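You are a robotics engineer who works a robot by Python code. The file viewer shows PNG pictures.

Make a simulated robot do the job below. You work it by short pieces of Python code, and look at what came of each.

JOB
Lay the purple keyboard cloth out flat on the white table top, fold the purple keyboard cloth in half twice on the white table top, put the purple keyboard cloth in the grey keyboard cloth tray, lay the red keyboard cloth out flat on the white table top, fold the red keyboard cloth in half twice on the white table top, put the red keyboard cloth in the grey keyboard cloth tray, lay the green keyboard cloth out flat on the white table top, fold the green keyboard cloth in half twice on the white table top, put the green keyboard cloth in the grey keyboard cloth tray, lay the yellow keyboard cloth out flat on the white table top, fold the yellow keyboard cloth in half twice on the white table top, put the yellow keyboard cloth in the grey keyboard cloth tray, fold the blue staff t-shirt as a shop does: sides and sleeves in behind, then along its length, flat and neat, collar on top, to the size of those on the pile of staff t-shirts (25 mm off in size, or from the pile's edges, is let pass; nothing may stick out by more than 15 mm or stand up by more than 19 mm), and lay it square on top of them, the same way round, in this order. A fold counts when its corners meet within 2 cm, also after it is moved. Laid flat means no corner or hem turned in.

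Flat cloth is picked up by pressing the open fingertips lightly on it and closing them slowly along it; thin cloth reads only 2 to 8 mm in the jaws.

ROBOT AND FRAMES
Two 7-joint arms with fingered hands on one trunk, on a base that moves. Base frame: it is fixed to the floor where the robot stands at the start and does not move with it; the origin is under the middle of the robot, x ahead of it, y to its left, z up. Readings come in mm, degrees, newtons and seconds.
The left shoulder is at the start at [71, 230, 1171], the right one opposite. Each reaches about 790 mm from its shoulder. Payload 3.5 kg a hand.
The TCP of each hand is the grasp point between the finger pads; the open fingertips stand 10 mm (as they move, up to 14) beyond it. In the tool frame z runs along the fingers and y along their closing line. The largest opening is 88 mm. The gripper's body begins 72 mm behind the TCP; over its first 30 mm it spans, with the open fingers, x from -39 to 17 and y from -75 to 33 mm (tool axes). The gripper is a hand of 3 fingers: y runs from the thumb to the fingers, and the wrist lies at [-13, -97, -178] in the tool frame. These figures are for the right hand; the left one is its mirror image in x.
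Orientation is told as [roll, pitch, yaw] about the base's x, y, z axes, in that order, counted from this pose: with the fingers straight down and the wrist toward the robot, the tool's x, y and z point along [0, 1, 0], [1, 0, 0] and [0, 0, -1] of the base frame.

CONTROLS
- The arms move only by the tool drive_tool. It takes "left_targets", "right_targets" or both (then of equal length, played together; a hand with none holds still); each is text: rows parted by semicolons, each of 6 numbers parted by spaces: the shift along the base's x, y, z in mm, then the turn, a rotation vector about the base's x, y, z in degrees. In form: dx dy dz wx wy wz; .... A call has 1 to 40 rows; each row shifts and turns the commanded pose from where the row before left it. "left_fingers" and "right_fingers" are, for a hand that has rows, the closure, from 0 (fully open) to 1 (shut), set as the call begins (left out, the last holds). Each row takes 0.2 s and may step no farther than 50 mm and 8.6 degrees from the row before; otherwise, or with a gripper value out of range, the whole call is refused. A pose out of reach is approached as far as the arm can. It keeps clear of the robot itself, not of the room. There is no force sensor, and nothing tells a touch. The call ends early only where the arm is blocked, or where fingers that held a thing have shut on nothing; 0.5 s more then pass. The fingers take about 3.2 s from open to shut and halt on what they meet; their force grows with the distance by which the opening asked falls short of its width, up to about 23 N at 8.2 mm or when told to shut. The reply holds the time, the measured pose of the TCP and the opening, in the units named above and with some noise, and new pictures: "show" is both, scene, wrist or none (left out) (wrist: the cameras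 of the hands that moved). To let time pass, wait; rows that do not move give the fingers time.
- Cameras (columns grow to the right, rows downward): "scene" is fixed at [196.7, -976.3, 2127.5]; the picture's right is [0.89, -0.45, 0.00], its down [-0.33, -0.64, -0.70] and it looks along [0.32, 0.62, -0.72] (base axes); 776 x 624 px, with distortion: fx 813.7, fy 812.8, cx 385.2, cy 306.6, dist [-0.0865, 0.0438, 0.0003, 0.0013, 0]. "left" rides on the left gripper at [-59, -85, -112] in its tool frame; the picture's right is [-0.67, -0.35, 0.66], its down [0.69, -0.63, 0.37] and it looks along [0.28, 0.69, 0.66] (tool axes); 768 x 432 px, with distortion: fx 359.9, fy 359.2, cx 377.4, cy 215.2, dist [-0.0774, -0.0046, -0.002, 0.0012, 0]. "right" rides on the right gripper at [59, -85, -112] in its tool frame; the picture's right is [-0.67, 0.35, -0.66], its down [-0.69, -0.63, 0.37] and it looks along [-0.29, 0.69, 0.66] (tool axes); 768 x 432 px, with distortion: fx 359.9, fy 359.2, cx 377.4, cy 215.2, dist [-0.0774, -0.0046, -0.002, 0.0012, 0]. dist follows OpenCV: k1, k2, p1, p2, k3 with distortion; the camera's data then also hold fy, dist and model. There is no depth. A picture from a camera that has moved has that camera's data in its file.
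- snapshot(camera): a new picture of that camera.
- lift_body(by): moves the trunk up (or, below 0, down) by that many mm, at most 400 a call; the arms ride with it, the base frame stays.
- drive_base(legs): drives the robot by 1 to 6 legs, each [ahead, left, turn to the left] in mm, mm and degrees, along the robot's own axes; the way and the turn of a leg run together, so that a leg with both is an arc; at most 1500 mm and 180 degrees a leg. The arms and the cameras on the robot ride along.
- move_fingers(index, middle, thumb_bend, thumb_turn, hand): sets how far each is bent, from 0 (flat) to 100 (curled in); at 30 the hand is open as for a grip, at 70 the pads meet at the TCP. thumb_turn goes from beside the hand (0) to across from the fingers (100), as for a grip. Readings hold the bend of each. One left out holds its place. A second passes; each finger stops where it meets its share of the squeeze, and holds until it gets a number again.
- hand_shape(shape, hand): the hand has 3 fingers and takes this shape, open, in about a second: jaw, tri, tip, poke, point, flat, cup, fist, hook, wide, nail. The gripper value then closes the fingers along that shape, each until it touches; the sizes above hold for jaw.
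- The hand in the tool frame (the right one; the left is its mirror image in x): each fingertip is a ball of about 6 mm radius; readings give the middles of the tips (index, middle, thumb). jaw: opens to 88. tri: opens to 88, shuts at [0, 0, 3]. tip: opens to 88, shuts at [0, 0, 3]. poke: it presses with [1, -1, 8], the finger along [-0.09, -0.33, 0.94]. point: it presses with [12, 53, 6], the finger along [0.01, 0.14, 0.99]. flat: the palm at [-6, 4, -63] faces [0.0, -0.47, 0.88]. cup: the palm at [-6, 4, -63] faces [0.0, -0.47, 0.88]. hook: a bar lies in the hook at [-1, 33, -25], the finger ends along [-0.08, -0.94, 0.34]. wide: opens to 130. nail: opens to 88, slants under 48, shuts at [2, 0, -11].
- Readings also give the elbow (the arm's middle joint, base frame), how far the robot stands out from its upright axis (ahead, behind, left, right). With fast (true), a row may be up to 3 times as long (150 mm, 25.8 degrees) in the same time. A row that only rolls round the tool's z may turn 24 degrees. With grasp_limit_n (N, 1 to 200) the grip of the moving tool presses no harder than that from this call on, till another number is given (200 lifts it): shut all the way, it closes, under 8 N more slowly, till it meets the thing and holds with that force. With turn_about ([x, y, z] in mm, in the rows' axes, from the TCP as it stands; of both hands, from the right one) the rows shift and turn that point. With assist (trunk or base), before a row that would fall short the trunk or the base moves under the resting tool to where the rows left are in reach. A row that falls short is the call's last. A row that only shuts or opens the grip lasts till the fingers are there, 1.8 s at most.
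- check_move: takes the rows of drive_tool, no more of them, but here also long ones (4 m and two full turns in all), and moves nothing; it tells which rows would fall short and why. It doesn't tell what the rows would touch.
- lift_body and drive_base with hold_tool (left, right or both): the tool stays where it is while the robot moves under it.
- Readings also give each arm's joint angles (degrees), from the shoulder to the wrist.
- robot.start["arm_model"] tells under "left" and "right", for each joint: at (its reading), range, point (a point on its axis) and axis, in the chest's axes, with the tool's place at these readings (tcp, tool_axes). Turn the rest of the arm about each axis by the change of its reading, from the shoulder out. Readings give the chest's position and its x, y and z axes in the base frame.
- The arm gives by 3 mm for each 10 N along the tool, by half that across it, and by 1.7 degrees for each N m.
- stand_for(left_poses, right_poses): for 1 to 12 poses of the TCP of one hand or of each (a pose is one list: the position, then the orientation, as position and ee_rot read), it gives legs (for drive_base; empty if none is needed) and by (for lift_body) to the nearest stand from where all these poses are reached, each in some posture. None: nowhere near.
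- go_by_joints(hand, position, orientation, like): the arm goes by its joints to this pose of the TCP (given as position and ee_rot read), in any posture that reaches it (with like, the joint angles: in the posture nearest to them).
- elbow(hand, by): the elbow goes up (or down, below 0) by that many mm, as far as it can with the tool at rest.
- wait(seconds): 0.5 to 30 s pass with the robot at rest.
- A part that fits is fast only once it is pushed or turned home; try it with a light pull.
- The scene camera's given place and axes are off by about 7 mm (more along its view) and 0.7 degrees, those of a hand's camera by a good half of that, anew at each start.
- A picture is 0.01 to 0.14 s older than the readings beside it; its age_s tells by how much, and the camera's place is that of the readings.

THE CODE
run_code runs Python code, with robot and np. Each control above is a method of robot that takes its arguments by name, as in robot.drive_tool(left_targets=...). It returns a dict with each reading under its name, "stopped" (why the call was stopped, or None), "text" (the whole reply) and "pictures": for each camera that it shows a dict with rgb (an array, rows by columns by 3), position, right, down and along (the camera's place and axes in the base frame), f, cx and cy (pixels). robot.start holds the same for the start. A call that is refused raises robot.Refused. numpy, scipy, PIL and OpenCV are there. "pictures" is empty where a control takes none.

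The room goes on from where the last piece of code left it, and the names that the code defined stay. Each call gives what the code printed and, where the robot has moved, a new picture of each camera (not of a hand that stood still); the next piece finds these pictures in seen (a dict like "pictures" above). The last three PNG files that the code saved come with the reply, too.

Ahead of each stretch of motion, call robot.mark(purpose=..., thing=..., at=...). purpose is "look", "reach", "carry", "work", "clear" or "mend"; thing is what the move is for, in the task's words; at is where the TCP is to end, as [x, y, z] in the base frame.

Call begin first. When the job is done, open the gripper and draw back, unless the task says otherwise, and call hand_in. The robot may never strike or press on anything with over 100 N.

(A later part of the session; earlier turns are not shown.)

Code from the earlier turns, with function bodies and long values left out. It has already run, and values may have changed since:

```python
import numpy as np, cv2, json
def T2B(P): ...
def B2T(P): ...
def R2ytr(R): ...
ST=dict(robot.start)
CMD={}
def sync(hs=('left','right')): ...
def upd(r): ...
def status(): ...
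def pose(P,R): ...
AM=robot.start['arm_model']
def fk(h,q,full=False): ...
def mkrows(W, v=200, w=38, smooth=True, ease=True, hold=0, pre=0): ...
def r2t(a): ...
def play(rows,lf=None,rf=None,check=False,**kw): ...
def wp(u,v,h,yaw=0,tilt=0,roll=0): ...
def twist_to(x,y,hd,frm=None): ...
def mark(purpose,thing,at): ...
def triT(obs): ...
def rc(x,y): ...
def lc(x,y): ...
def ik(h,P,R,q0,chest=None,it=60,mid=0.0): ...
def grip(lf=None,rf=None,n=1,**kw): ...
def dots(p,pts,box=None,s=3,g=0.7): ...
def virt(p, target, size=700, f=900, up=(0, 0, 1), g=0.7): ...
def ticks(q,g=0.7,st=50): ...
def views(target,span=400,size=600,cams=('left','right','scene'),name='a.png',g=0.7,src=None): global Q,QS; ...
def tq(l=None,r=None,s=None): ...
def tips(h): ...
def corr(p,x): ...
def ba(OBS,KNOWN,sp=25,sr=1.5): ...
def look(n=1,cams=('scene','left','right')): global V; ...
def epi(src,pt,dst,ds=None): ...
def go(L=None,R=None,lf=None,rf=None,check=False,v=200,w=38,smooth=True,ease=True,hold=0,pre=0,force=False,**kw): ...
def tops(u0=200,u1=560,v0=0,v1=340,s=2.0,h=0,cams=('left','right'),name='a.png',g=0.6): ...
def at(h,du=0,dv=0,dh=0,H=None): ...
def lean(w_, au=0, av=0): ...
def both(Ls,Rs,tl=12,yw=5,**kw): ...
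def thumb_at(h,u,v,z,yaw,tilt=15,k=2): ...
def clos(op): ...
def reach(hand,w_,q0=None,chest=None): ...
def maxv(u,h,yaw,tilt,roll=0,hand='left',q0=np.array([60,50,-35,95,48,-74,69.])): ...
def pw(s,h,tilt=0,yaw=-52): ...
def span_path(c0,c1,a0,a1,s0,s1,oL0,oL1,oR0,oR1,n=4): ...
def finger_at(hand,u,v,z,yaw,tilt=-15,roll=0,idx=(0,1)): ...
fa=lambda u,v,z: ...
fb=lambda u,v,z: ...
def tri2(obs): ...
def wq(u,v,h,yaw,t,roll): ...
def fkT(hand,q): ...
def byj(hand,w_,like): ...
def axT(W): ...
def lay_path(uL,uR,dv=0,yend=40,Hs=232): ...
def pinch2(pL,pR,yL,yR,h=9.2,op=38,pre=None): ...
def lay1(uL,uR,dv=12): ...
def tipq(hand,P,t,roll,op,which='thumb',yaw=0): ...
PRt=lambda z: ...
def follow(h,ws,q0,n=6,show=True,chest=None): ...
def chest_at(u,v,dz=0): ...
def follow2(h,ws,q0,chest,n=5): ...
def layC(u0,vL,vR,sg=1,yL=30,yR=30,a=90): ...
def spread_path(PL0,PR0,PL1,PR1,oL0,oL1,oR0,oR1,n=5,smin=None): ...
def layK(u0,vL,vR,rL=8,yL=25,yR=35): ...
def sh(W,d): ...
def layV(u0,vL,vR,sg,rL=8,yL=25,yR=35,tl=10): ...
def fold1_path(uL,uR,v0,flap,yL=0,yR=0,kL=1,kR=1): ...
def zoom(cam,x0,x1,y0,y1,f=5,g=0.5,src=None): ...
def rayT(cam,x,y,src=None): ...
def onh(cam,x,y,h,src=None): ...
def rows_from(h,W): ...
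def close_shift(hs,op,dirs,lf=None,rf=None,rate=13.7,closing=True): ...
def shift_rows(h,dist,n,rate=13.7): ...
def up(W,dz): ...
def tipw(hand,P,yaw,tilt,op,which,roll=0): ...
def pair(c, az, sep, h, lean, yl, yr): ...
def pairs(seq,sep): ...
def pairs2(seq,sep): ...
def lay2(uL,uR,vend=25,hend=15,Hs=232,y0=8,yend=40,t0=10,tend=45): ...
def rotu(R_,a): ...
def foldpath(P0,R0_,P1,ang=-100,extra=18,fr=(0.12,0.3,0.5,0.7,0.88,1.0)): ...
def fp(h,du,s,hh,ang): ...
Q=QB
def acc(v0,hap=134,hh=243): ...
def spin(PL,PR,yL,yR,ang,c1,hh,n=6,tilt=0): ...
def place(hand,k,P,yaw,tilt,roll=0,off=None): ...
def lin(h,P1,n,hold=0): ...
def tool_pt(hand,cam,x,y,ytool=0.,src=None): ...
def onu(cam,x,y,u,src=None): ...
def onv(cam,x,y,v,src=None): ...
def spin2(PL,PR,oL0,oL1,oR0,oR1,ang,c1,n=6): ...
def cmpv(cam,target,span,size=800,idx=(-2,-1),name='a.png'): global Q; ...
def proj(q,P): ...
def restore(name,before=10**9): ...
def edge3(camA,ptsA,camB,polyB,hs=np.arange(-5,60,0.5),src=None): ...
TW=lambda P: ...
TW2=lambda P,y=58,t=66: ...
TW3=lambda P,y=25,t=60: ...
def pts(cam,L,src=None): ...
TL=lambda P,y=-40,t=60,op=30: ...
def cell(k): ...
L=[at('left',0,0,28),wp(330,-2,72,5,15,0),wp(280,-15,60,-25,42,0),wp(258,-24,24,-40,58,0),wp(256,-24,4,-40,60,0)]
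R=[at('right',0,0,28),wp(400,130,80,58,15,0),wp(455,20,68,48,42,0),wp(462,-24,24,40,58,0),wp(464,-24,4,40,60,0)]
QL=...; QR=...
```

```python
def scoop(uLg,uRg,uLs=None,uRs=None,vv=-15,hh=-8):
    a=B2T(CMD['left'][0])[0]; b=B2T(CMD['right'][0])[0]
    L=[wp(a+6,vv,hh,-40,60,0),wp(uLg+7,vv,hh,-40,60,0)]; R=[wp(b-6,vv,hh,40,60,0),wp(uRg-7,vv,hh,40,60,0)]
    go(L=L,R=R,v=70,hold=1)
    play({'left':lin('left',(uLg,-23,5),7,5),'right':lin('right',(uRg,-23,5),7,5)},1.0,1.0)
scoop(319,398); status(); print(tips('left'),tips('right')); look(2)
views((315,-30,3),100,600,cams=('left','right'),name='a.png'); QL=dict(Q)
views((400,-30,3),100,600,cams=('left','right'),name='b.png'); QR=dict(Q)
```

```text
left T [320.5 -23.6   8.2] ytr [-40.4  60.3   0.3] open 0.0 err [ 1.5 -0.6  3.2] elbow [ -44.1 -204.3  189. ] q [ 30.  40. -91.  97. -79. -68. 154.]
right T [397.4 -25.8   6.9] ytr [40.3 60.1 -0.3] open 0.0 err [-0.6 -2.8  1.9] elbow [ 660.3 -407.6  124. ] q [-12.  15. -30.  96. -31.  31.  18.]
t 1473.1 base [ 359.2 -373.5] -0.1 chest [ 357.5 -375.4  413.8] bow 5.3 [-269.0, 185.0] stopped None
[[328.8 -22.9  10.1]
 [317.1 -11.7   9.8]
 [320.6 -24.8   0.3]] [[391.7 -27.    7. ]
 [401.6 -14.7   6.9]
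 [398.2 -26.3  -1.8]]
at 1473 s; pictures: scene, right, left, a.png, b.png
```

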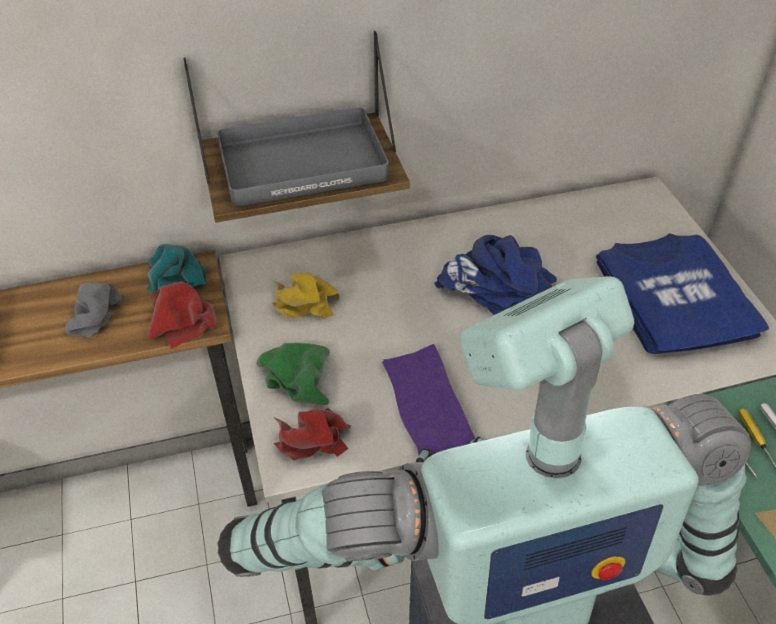

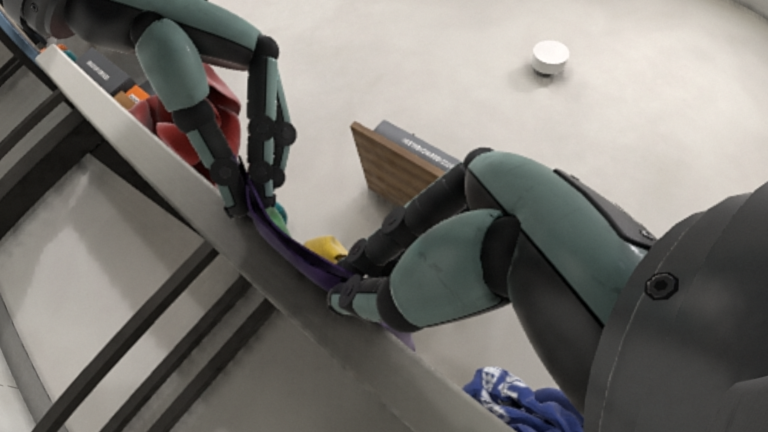

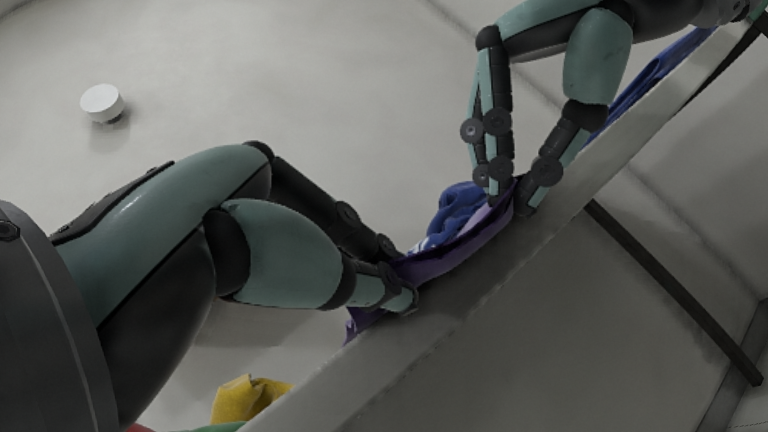

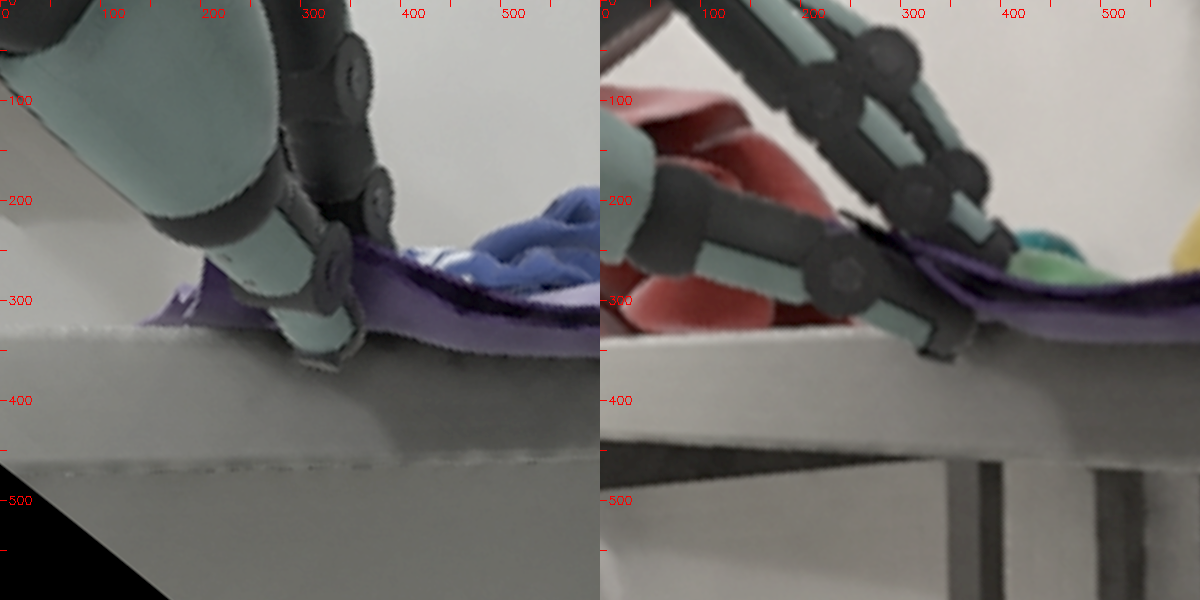

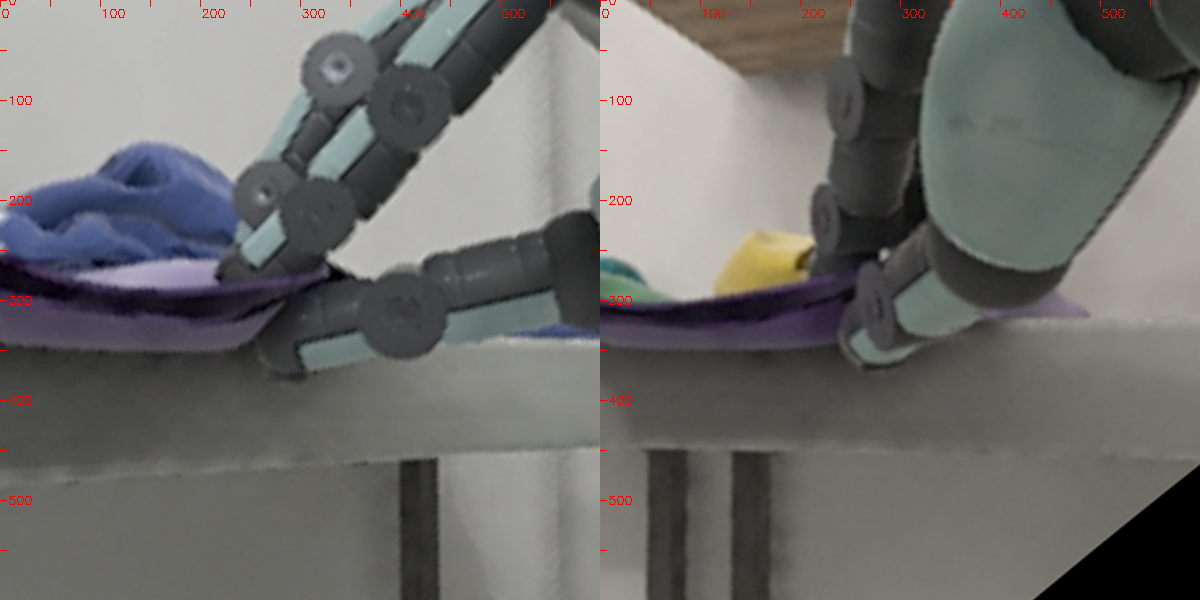

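```python
OL=wp(0,0,0,-40,60,0)[1]; OR=wp(0,0,0,40,60,0)[1]
def two(v,h,ang,uL=319,uR=398,dvR=0,dhR=0):
    return (T2B([uL,v,h]),rotu(OL,ang)),(T2B([uR,v+dvR,h+dhR]),rotu(OR,ang))
def twos(P,**k):
    W=[two(*p,**k) for p in P]; return [a for a,b in W],[b for a,b in W]
print(R2ytr(rotu(OL,-60)) if 'R2ytr' in globals() else '')
v0=5
L1,R1=twos([(-15,30,-10),(15,120,-45),(25,230,-62),(v0+6,318,-66)])
L2,R2=twos([(v0+18,289,-66),(v0+84,249,-68),(v0+165,192,-70),(v0+214,148,-70),(v0+172,144,-62)])
L3,R3=twos([(v0+115,108,-45),(v0+68,60,-27),(v0+42,32,-18),(v0+32,19,-15)])
mark('work','purple keyboard cloth',(358,v0+32,19))
if go(L=L1+L2+L3,R=R1+R2+R3,check=True):
    go(L=L1,R=R1,v=[90,150,140,80],w=30,hold=3); upd(robot.wait(seconds=1.5)); status(); look(1)
    views((358,10,60),220,600,name='a.png')
```

```text
[-18.8   5.8 -34. ]
27 rows: every row is in reach
left T [319.8  10.8 319.6] ytr [-18.8   0.1 -36. ] open 0.0 err [ 0.8 -0.2  1.6] elbow [ -82.1 -125.4  547. ] q [110.  74. -98. 136.  73. -33. 108.]
right T [397.6  10.2 319. ] ytr [18.8  0.2 36.1] open 0.0 err [-0.4 -0.8  1. ] elbow [ 798.3 -105.   349. ] q [ 58.  57. -36. 135.  91. -79. 100.]
t 1479.3 base [ 359.2 -373.5] -0.1 chest [ 357.6 -372.4  413.1] bow 5.5 [-269.0, 185.0] stopped None
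at 1479 s; pictures: scene, right, left, a.png
```

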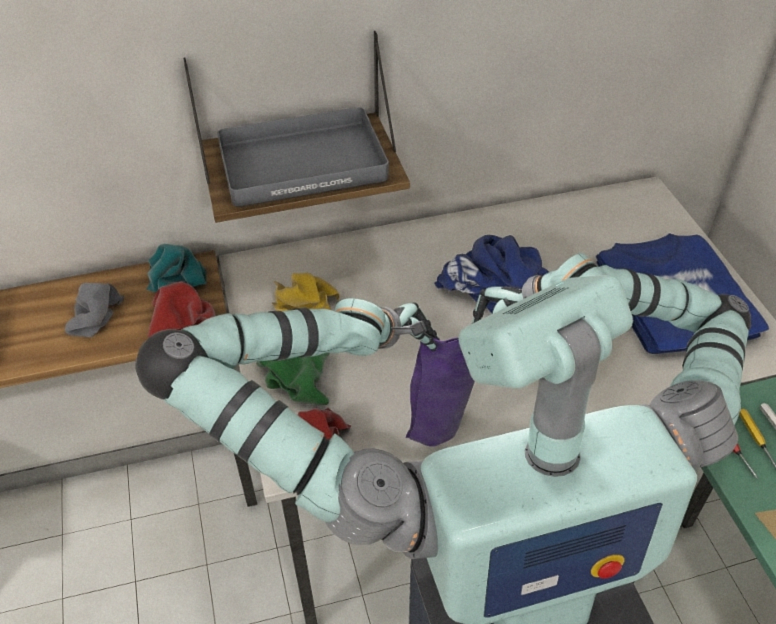

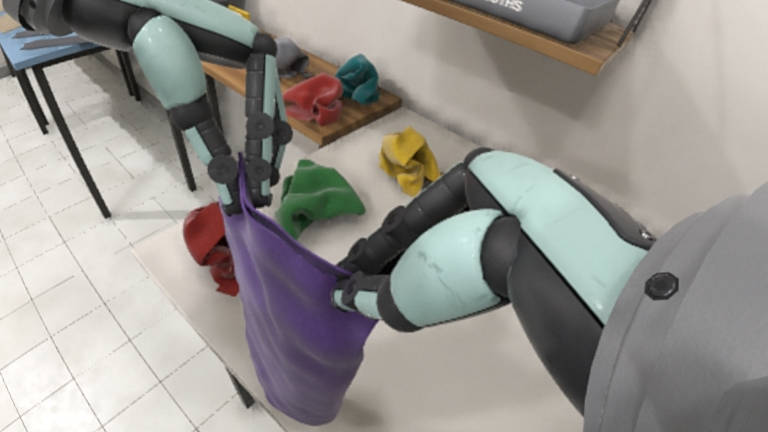

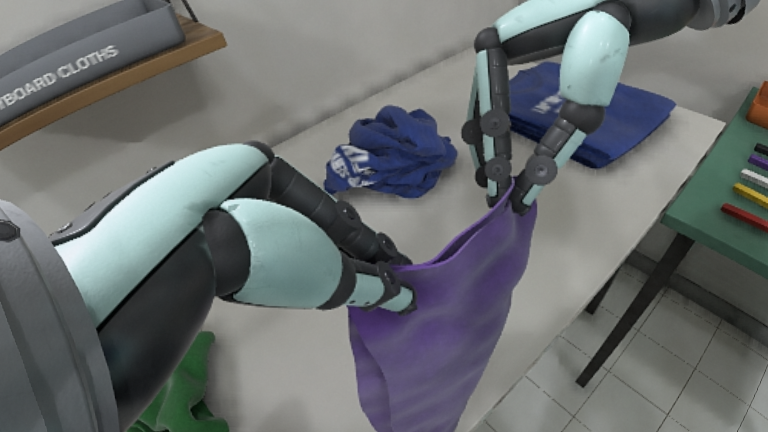

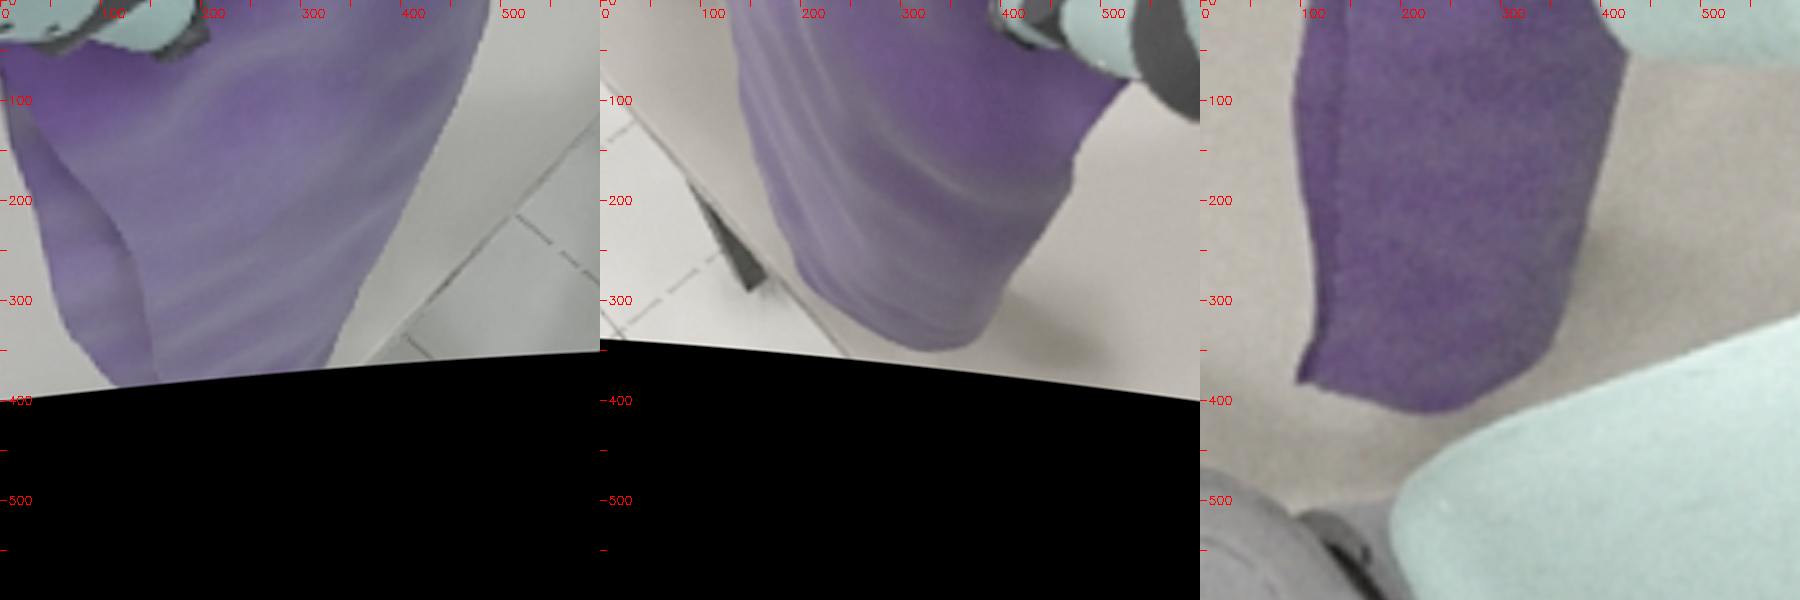

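```python
go(L=L2,R=R2,v=[70,110,120,110,90],hold=2); status(); look(2)
tops(250,470,-30,230,2.5,3,cams=('left','right','scene'),name='a.png')
views((358,80,30),260,600,name='b.png')
```

```text
left T [319.8 177.7 145.4] ytr [-19.2   3.9 -34.7] open 0.0 err [0.8 0.7 1.4] elbow [ 35.  -30.5 485. ] q [ 103.   43. -127.   90.  104.   12.   46.]
right T [398.4 175.6 145.1] ytr [18.5  3.7 34.6] open 0.0 err [ 0.4 -1.4  1.1] elbow [ 727.9 -105.4  248. ] q [ 48.  36. -40.  91.  77. -56.  52.]
t 1483.8 base [ 359.1 -373.6] -0.1 chest [ 358.1 -371.7  413.1] bow 5.5 [-269.0, 186.0] stopped None
at 1484 s; pictures: scene, right, left, a.png, b.png
```

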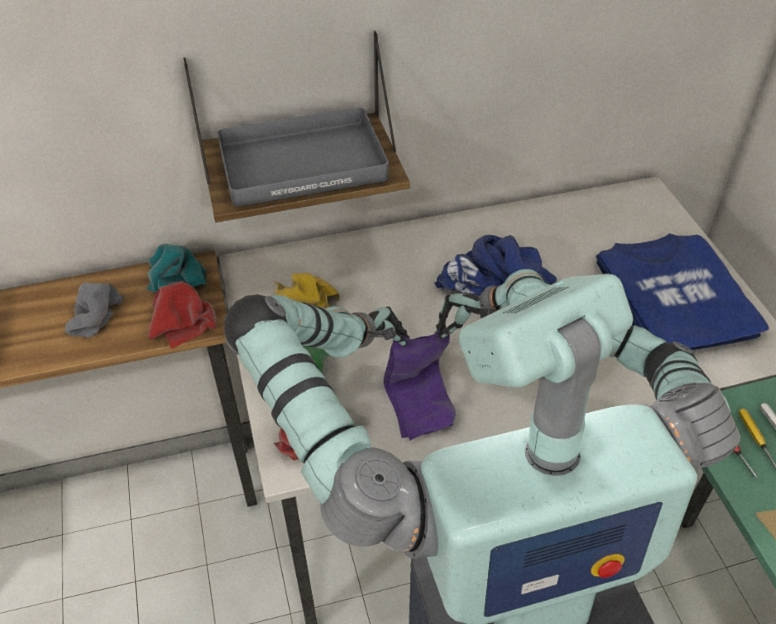

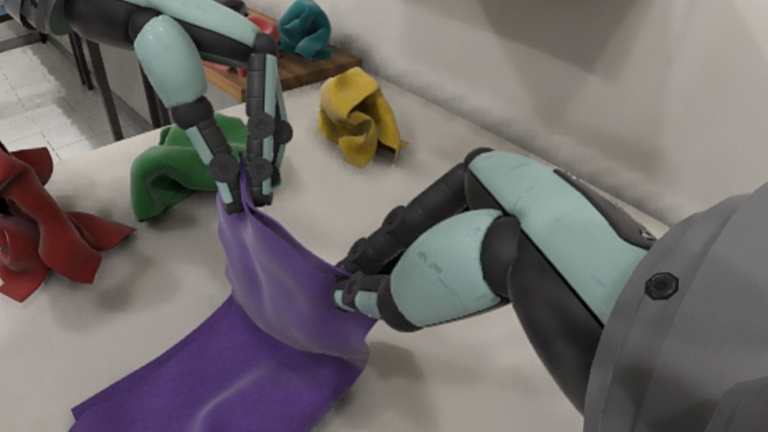

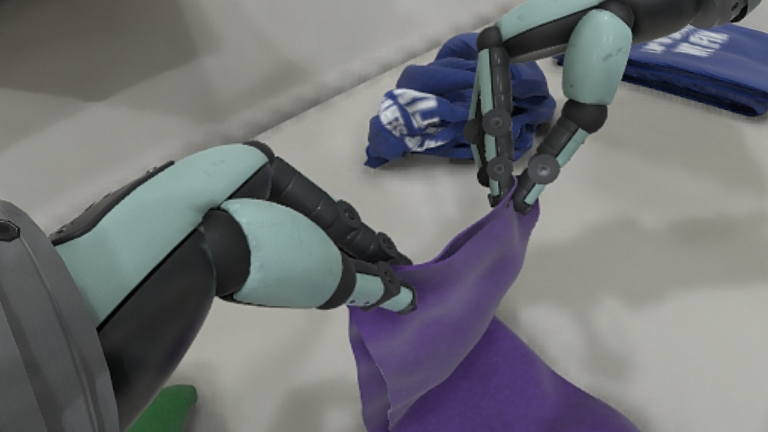

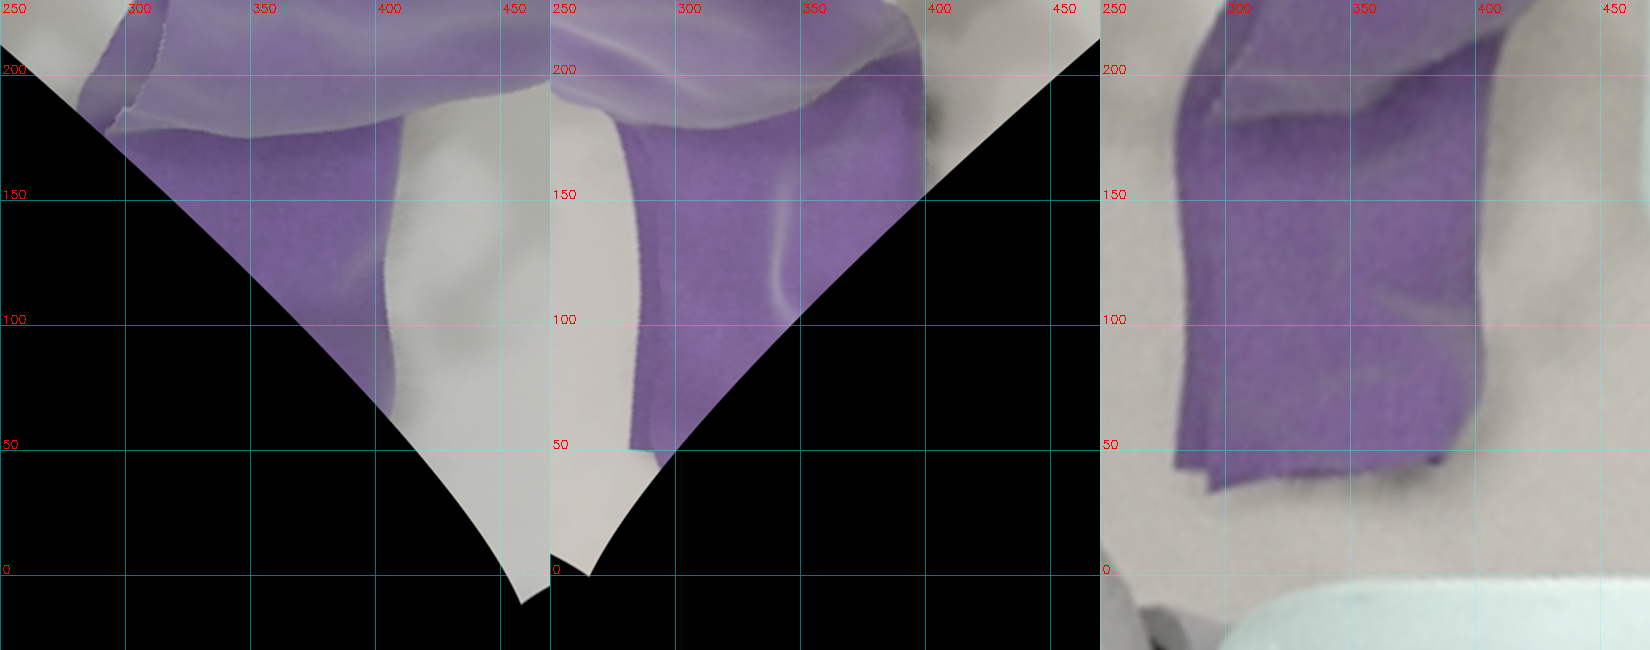

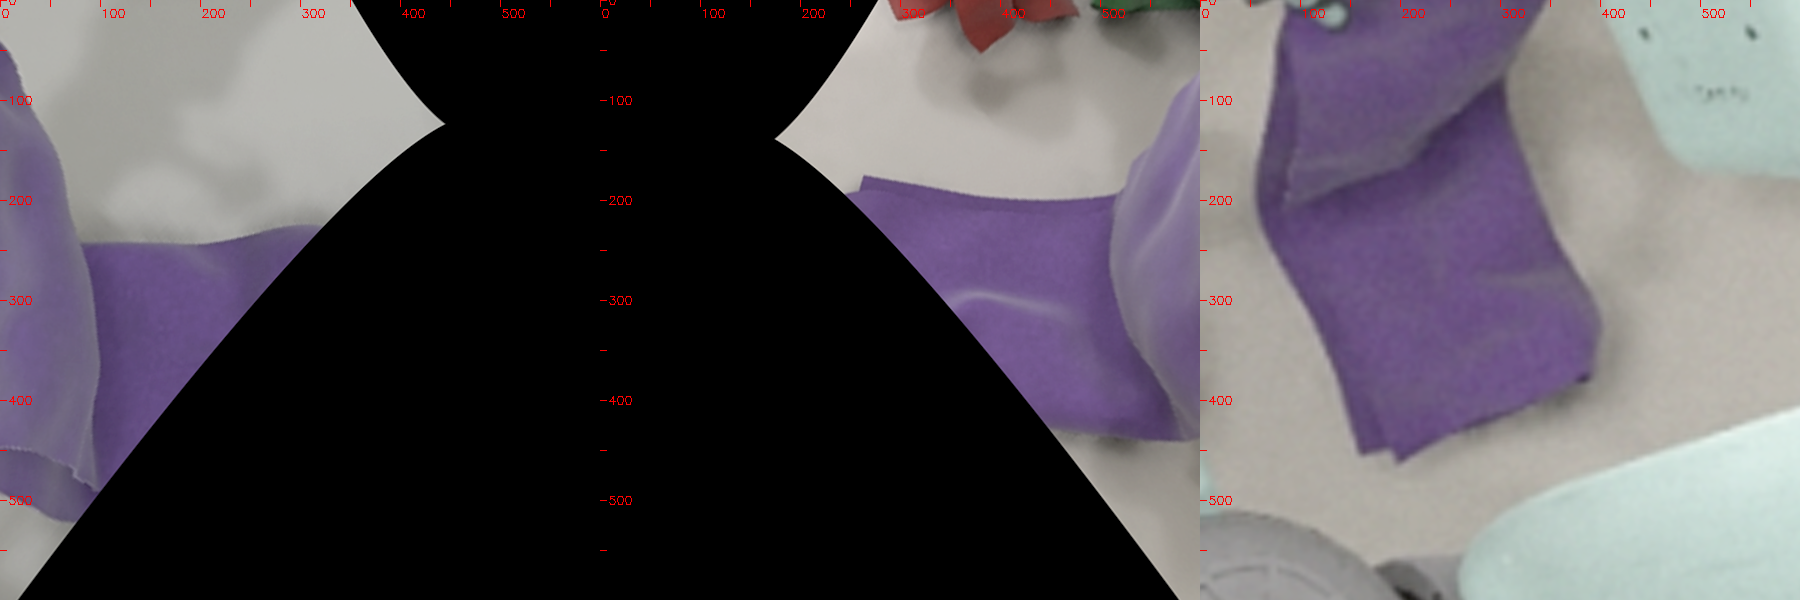

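```python
def hv(v,h,y=6,t=2,r=34,uL=316,uR=401): return wp(uL,v,h,y,t,-r),wp(uR,v,h,-y,t,r)
def hvs(P,**k):
    W=[hv(*p,**k) for p in P]; return [a for a,b in W],[b for a,b in W]
L1,R1=hvs([(130,215,-10),(60,285,0),(25,325,8)])
mark('mend','purple keyboard cloth',(358,25,325))
if go(L=L1,R=R1,check=True):
    go(L=L1,R=R1,v=[110,110,70],w=30,hold=3); upd(robot.wait(seconds=1.5)); status(); look(1)
    views((358,20,70),220,600,name='a.png')
```

```text
7 rows: left hand would fall short: row 5, 6, 7 (row 5: joint 3, 5 at its end (1 is at the shoulder); short by 9.0 mm and 1.0 degrees; another posture of the arm reaches the last pose; with assist the robot looks for a place from which the rows are in reach)
at 1484 s; pictures: scene
```

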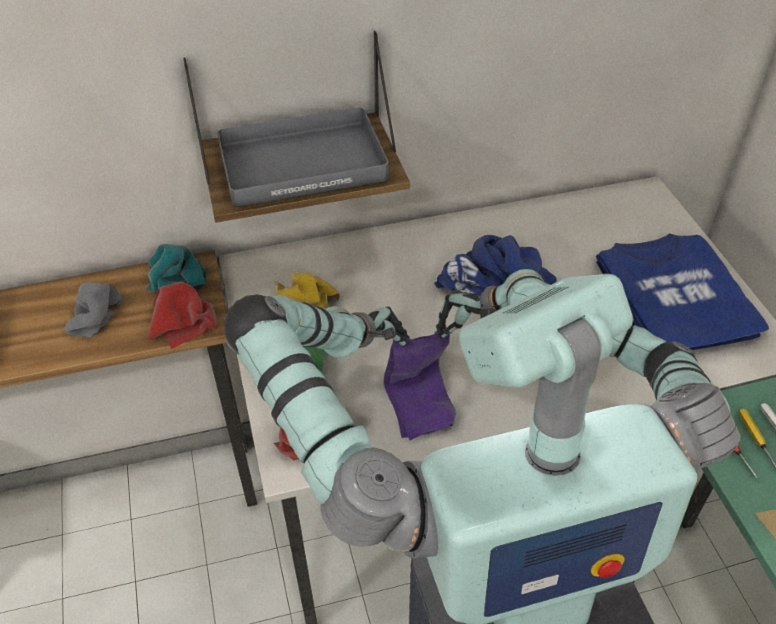

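```python
upd(robot.elbow(hand='left',by=-220)); status()
if go(L=L1,R=R1,check=True):
    go(L=L1,R=R1,v=[110,110,70],w=30,hold=3); upd(robot.wait(seconds=1.5)); status(); look(1)
    views((358,20,70),220,600,name='a.png')
```

```text
left T [319.9 177.1 145.4] ytr [-18.6   3.7 -34.8] open 0.0 err [0.9 0.1 1.4] elbow [  7.6 -36.2 459. ] q [  96.   47. -115.   91.  157.    4.  -10.]
right T [398.2 176.  145.2] ytr [18.5  3.7 34.6] open 0.0 err [ 0.2 -1.   1.2] elbow [ 727.9 -105.4  249. ] q [ 48.  37. -40.  91.  77. -56.  52.]
t 1485.0 base [ 359.2 -373.5] -0.1 chest [ 357.7 -371.5  413.2] bow 5.5 [-269.0, 186.0] stopped None
7 rows: left hand would fall short: row 5, 6, 7 (row 5: joint 3, 5 at its end (1 is at the shoulder); short by 9.0 mm and 1.0 degrees; another posture of the arm reaches the last pose; with assist the robot looks for a place from which the rows are in reach)
at 1485 s; pictures: scene
```

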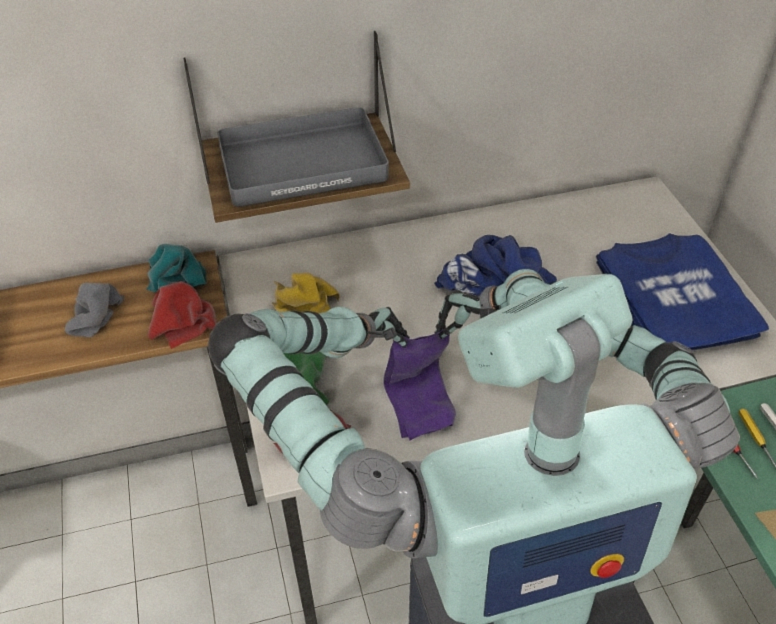

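```python
upd(robot.elbow(hand='left',by=30)); print(ST['left_joint angles'])
La,Ra=twos([(125,215,-66),(60,285,-66),(30,322,-66)])
if go(L=La,R=Ra,check=True):
    go(L=La,R=Ra,v=[110,110,70],w=30); status()
    upd(robot.elbow(hand='left',by=-200)); status()
    W=hv(28,325,8)
    if go(L=W[0],R=W[1],check=True):
        go(L=W[0],R=W[1],w=25,hold=3); upd(robot.wait(seconds=1.5)); status(); look(1)
        views((358,20,70),220,600,name='a.png')
```

```text
[104.2, 42.2, -128.4, 90.7, 106.3, 12.5, 44.8]
7 rows: every row is in reach
left T [319.3  29.2 323.4] ytr [-18.9  -0.  -35.9] open 0.0 err [ 0.3 -0.8  1.4] elbow [  29.5 -151.2  674. ] q [ 149.   54. -146.  130.  127.   13.   44.]
right T [397.9  29.2 323.1] ytr [18.9  0.1 36. ] open 0.0 err [-0.1 -0.8  1.1] elbow [793.  -98.9 351. ] q [ 60.  56. -36. 131.  92. -79.  97.]
t 1490.3 base [ 359.2 -373.5] -0.1 chest [ 357.9 -372.4  412.9] bow 5.5 [-269.0, 186.0] stopped None
left T [318.9  29.  323. ] ytr [-18.9  -0.  -35.8] open 0.0 err [-0.1 -1.   1. ] elbow [   8.1 -146.4  660. ] q [ 146.   58. -141.  131.  153.    9.   18.]
right T [397.5  29.1 323. ] ytr [18.8  0.1 36. ] open 0.0 err [-0.5 -0.9  1. ] elbow [793.  -98.9 351. ] q [ 60.  56. -36. 131.  92. -79.  97.]
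t 1491.3 base [ 359.2 -373.5] -0.1 chest [ 357.6 -372.3  412.9] bow 5.5 [-269.0, 186.0] stopped None
5 rows: left hand would fall short: row 3, 4 (row 3: joint 3, 5 at its end (1 is at the shoulder); short by 2.0 mm and 7.0 degrees; another posture of the arm reaches the last pose; with assist the robot looks for a place from which the rows are in reach)
at 1492 s; pictures: scene, right, left
```

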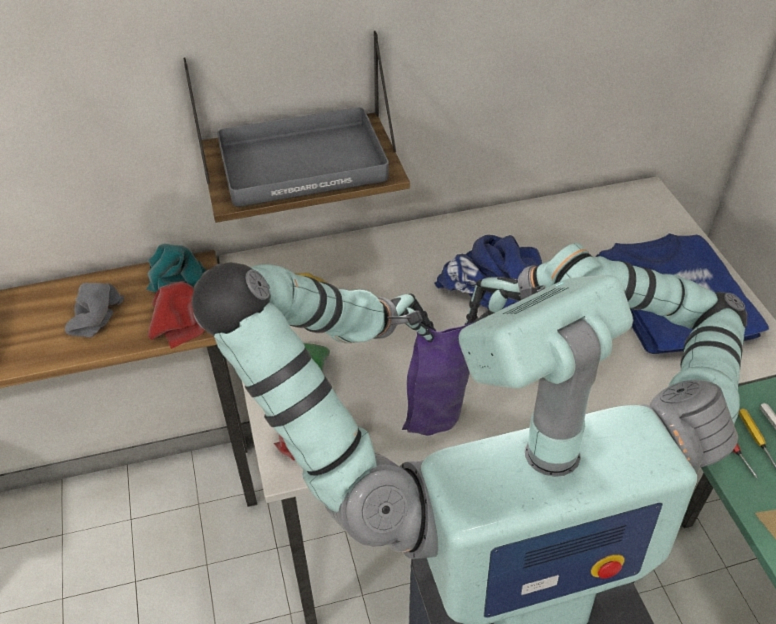

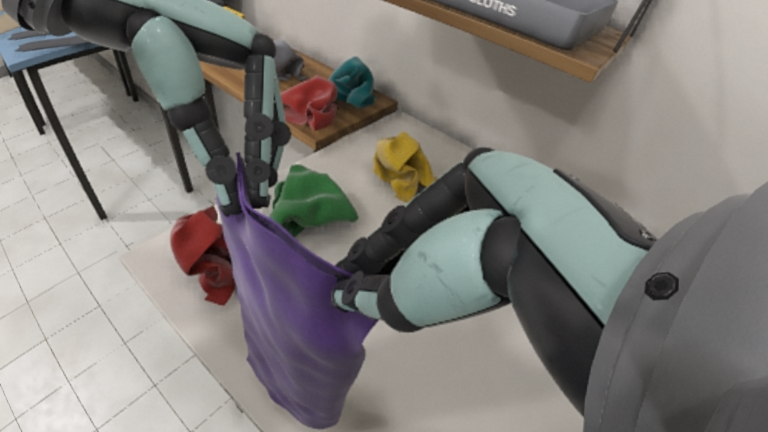

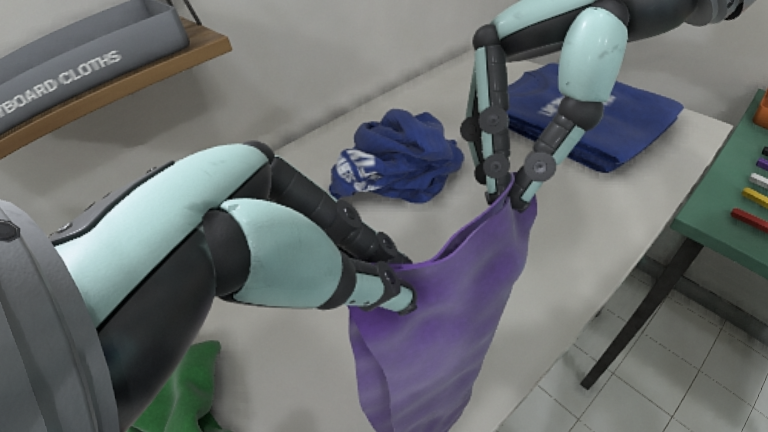

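```python
def swing(h,W,q0,sgn=-1,n=60):
    q,e=ik(h,*W,q0,it=200); out=[q.copy()]; rg=np.array(AM[h]['range'])
    for i in range(n*8):
        p,Rt,pt,axs=fk(h,q,True); J=np.vstack([np.cross(axs,p-pt).T,200*axs.T]); nv=np.linalg.svd(J)[2][-1]
        dz=(np.cross(axs[:3],pt[3]-pt[:3]).T@nv[:3])[2]
        nv=nv*np.sign(dz)*sgn; q2=q+nv*2.0
        if (q2<rg[:,0]+3).any() or (q2>rg[:,1]-3).any(): break
        q,e=ik(h,*W,q2); out.append(q.copy())
        if fk(h,q,True)[2][3][2]<-120: break
    return np.array(out)
q0=np.array(ST['left_joint angles'])
for o in [(-19,0,-36),(-35,0,-36),(-19,15,-36),(-19,-15,-36),(-19,0,-50),(-19,0,-20),(-19,0,-10),(-5,0,-30),(-19,-25,-25)]:
    W=wp(319,29,323,*o); qs,e=ik('left',*W,q0,it=200); s_=swing('left',W,q0); print(o,round(e,1),qs.round(0),'->',s_[-1].round(0),'min|q6|',np.abs(s_[:,5]).min().round(0))
```

```text
(-19, 0, -36) 0.1 [ 145.   58. -141.  130.  153.    9.   18.] -> [ 144.   59. -140.  130.  160.    8.   10.] min|q6| 8.0
(-35, 0, -36) 0.1 [ 126.   68. -120.  122.  149.  -15.   15.] -> [  50.   36.  -17.  121.  109. -103.   78.] min|q6| 15.0
(-19, 15, -36) 0.0 [ 143.   59. -144.  137.  142.   33.    4.] -> [ 134.   66. -133.  138.  160.   29.  -16.] min|q6| 29.0
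(-19, -15, -36) 0.4 [ 142.   57. -136.  121.  162.  -15.   29.] -> [  54.   29.  -16.  120.  115. -128.  113.] min|q6| 15.0
(-19, 0, -50) 0.1 [ 125.   71. -124.  130.  147.    6.   19.] -> [ 123.   72. -123.  130.  160.    5.    6.] min|q6| 5.0
(-19, 0, -20) 35.9 [ 159.   42. -145.  130.  162.    8.   15.] -> [ 159.   42. -145.  130.  162.    8.   15.] min|q6| 8.0
(-19, 0, -10) 59.8 [ 166.   31. -145.  130.  162.    7.   21.] -> [ 166.   31. -145.  130.  162.    7.   21.] min|q6| 7.0
(-5, 0, -30) 56.5 [ 160.   41. -145.  135.  162.   21.   24.] -> [ 160.   41. -145.  135.  162.   21.   24.] min|q6| 21.0
(-19, -25, -25) 0.4 [ 144.   50. -134.  112.  162.  -36.   43.] -> [  62.   23.  -18.  111.  141. -161.  137.] min|q6| 36.0
at 1492 s; pictures: none, as the robot has not moved
```

```python
go(L=wp(319,29,323,-36,-3,-36),w=25); print(ST['left_joint angles'])
if ST['left_joint angles'][5]<-5:
    upd(robot.elbow(hand='left',by=-280)); status()
    W=hv(28,325,8)
    if go(L=W[0],R=W[1],check=True):
        go(L=W[0],R=W[1],w=28,hold=3); upd(robot.wait(seconds=1.5)); status(); look(1)
        views((358,20,70),220,600,name='a.png')
```

```text
[123.5, 67.8, -115.0, 120.8, 143.0, -21.6, 25.7]
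left T [319.6  28.5 324.2] ytr [-35.8  -3.  -36. ] open 0.0 err [ 0.6 -0.5  1.2] elbow [-39.3 -85.8 306. ] q [ 56.  44. -25. 120. 111. -93.  77.]
right T [397.5  29.  323.3] ytr [18.8  0.1 36. ] open 0.0 err [-0.5 -1.   1.3] elbow [793.  -98.9 351. ] q [ 60.  56. -36. 131.  92. -79.  97.]
t 1495.3 base [ 359.1 -373.6] -0.1 chest [ 358.  -371.7  413. ] bow 5.5 [-269.0, 186.0] stopped None
7 rows: every row is in reach
left T [316.5  27.5 326.6] ytr [  8.2   2.1 -34.2] open 0.0 err [ 0.5 -0.5  1.6] elbow [-42.5 -70.2 353. ] q [  66.   49.  -41.  141.   84. -113.  146.]
right T [400.2  26.8 326.6] ytr [-8.   2.1 34.4] open 0.0 err [-0.8 -1.2  1.6] elbow [772.4 -73.6 390. ] q [  72.   55.  -48.  142.   81. -104.  147.]
t 1499.7 base [ 359.2 -373.5] -0.1 chest [ 357.6 -372.3  413.1] bow 5.5 [-269.0, 186.0] stopped None
at 1500 s; pictures: scene, right, left, a.png
```

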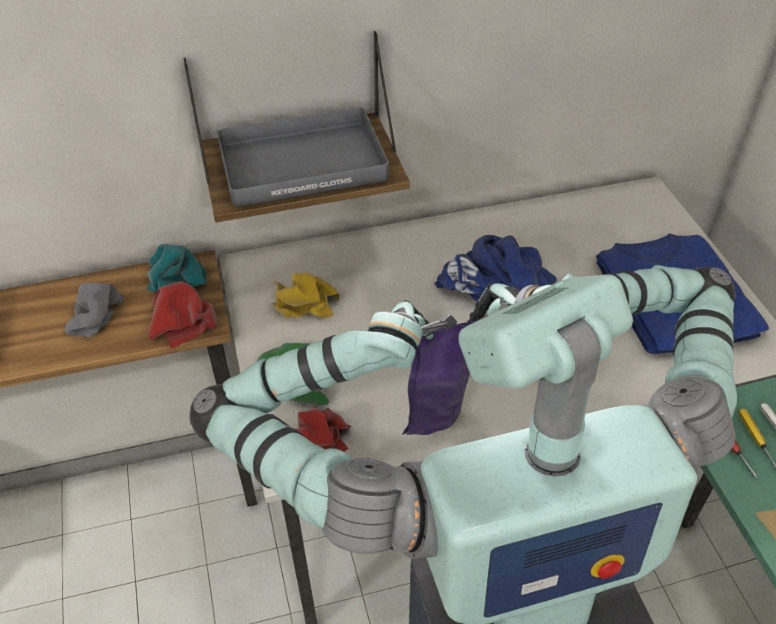

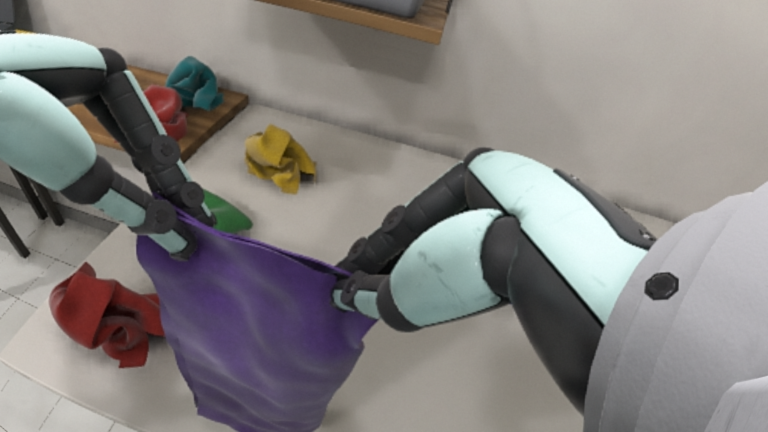

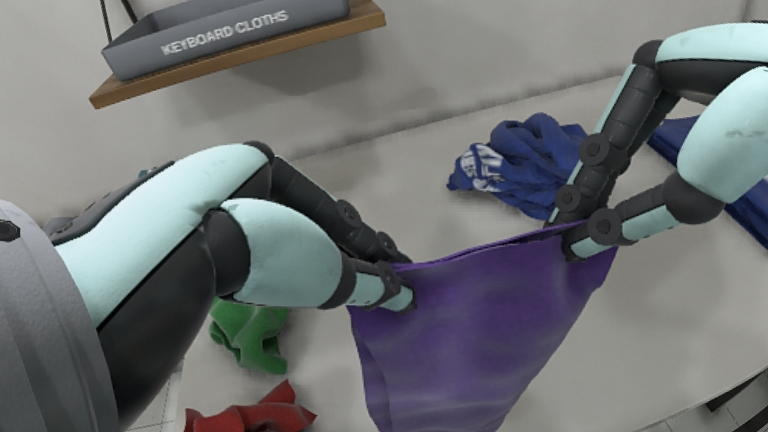

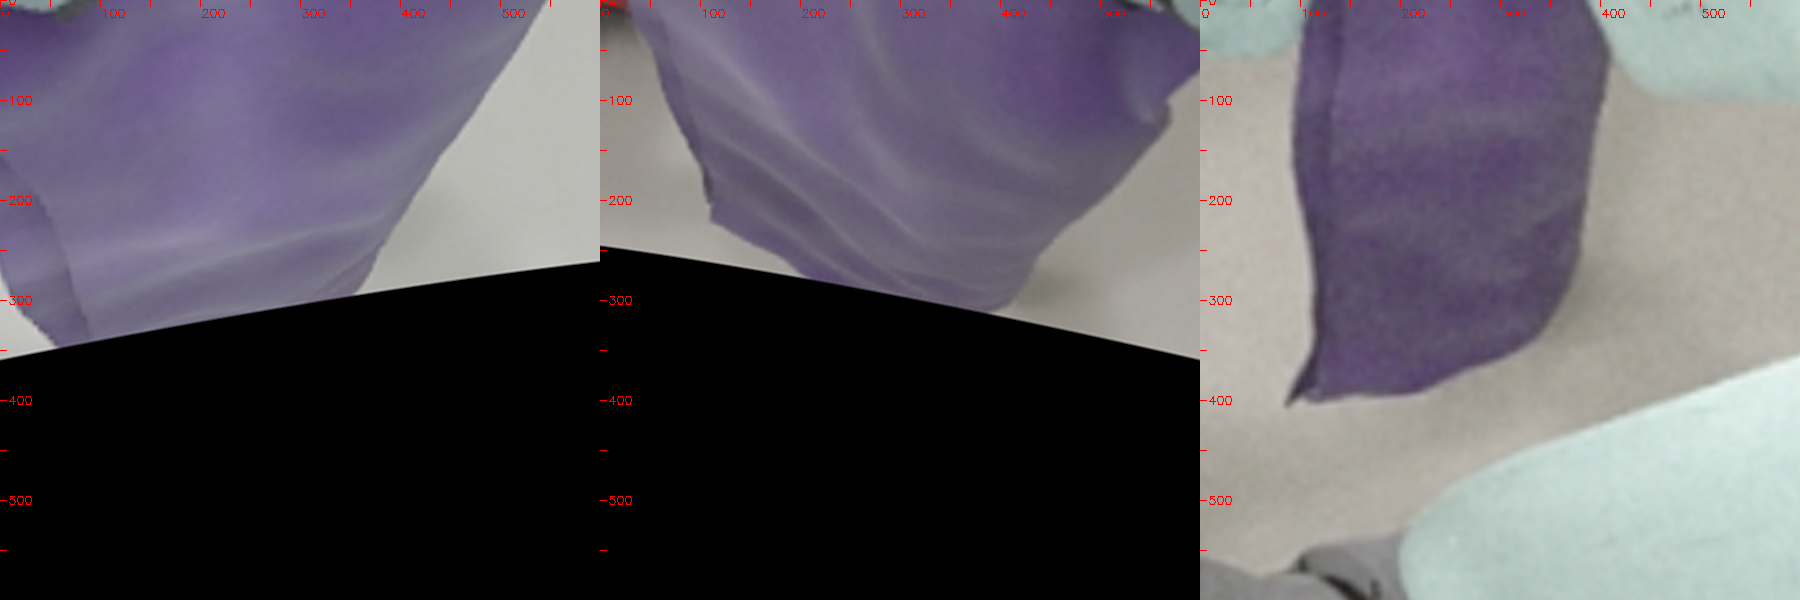

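```python
e=155
L2,R2=hvs([(e+25,322,4,2),(e+14,289,2,4),(e-52,249,0,8),(e-133,192,0,12),(e-182,148,0,12),(e-155,144,2,2)])
L3,R3=hvs([(e-100,110,6,-20,32),(e-55,62,8,-36,30),(e-30,34,9,-43,30),(e-20,20,10,-46,30)])
mark('work','purple keyboard cloth',(358,e-20,20))
if go(L=L2+L3,R=R2+R3,check=True):
    go(L=L2[:1],R=R2[:1],v=110,hold=4)
    go(L=L2[1:],R=R2[1:],v=[70,110,120,110,90],hold=2); status(); look(2)
    tops(250,470,-30,230,2.5,3,cams=('left','right','scene'),name='a.png')
```

```text
26 rows: every row is in reach
left T [315.9  -2.  145.8] ytr [  2.3   2.  -34.2] open 0.0 err [-0.1 -2.   1.8] elbow [ -46.9 -200.8  191. ] q [ 26.  40. -46. 137.  40. -87. 112.]
right T [399.5  -2.7 146.4] ytr [-1.9  2.  34.2] open 0.0 err [-1.5 -2.7  2.4] elbow [ 780.1 -174.2  225. ] q [ 34.  46. -53. 138.  39. -84. 120.]
t 1506.2 base [ 359.2 -373.6] -0.1 chest [ 357.7 -374.2  413.4] bow 5.4 [-269.0, 186.0] stopped None
at 1506 s; pictures: scene, right, left, a.png
```

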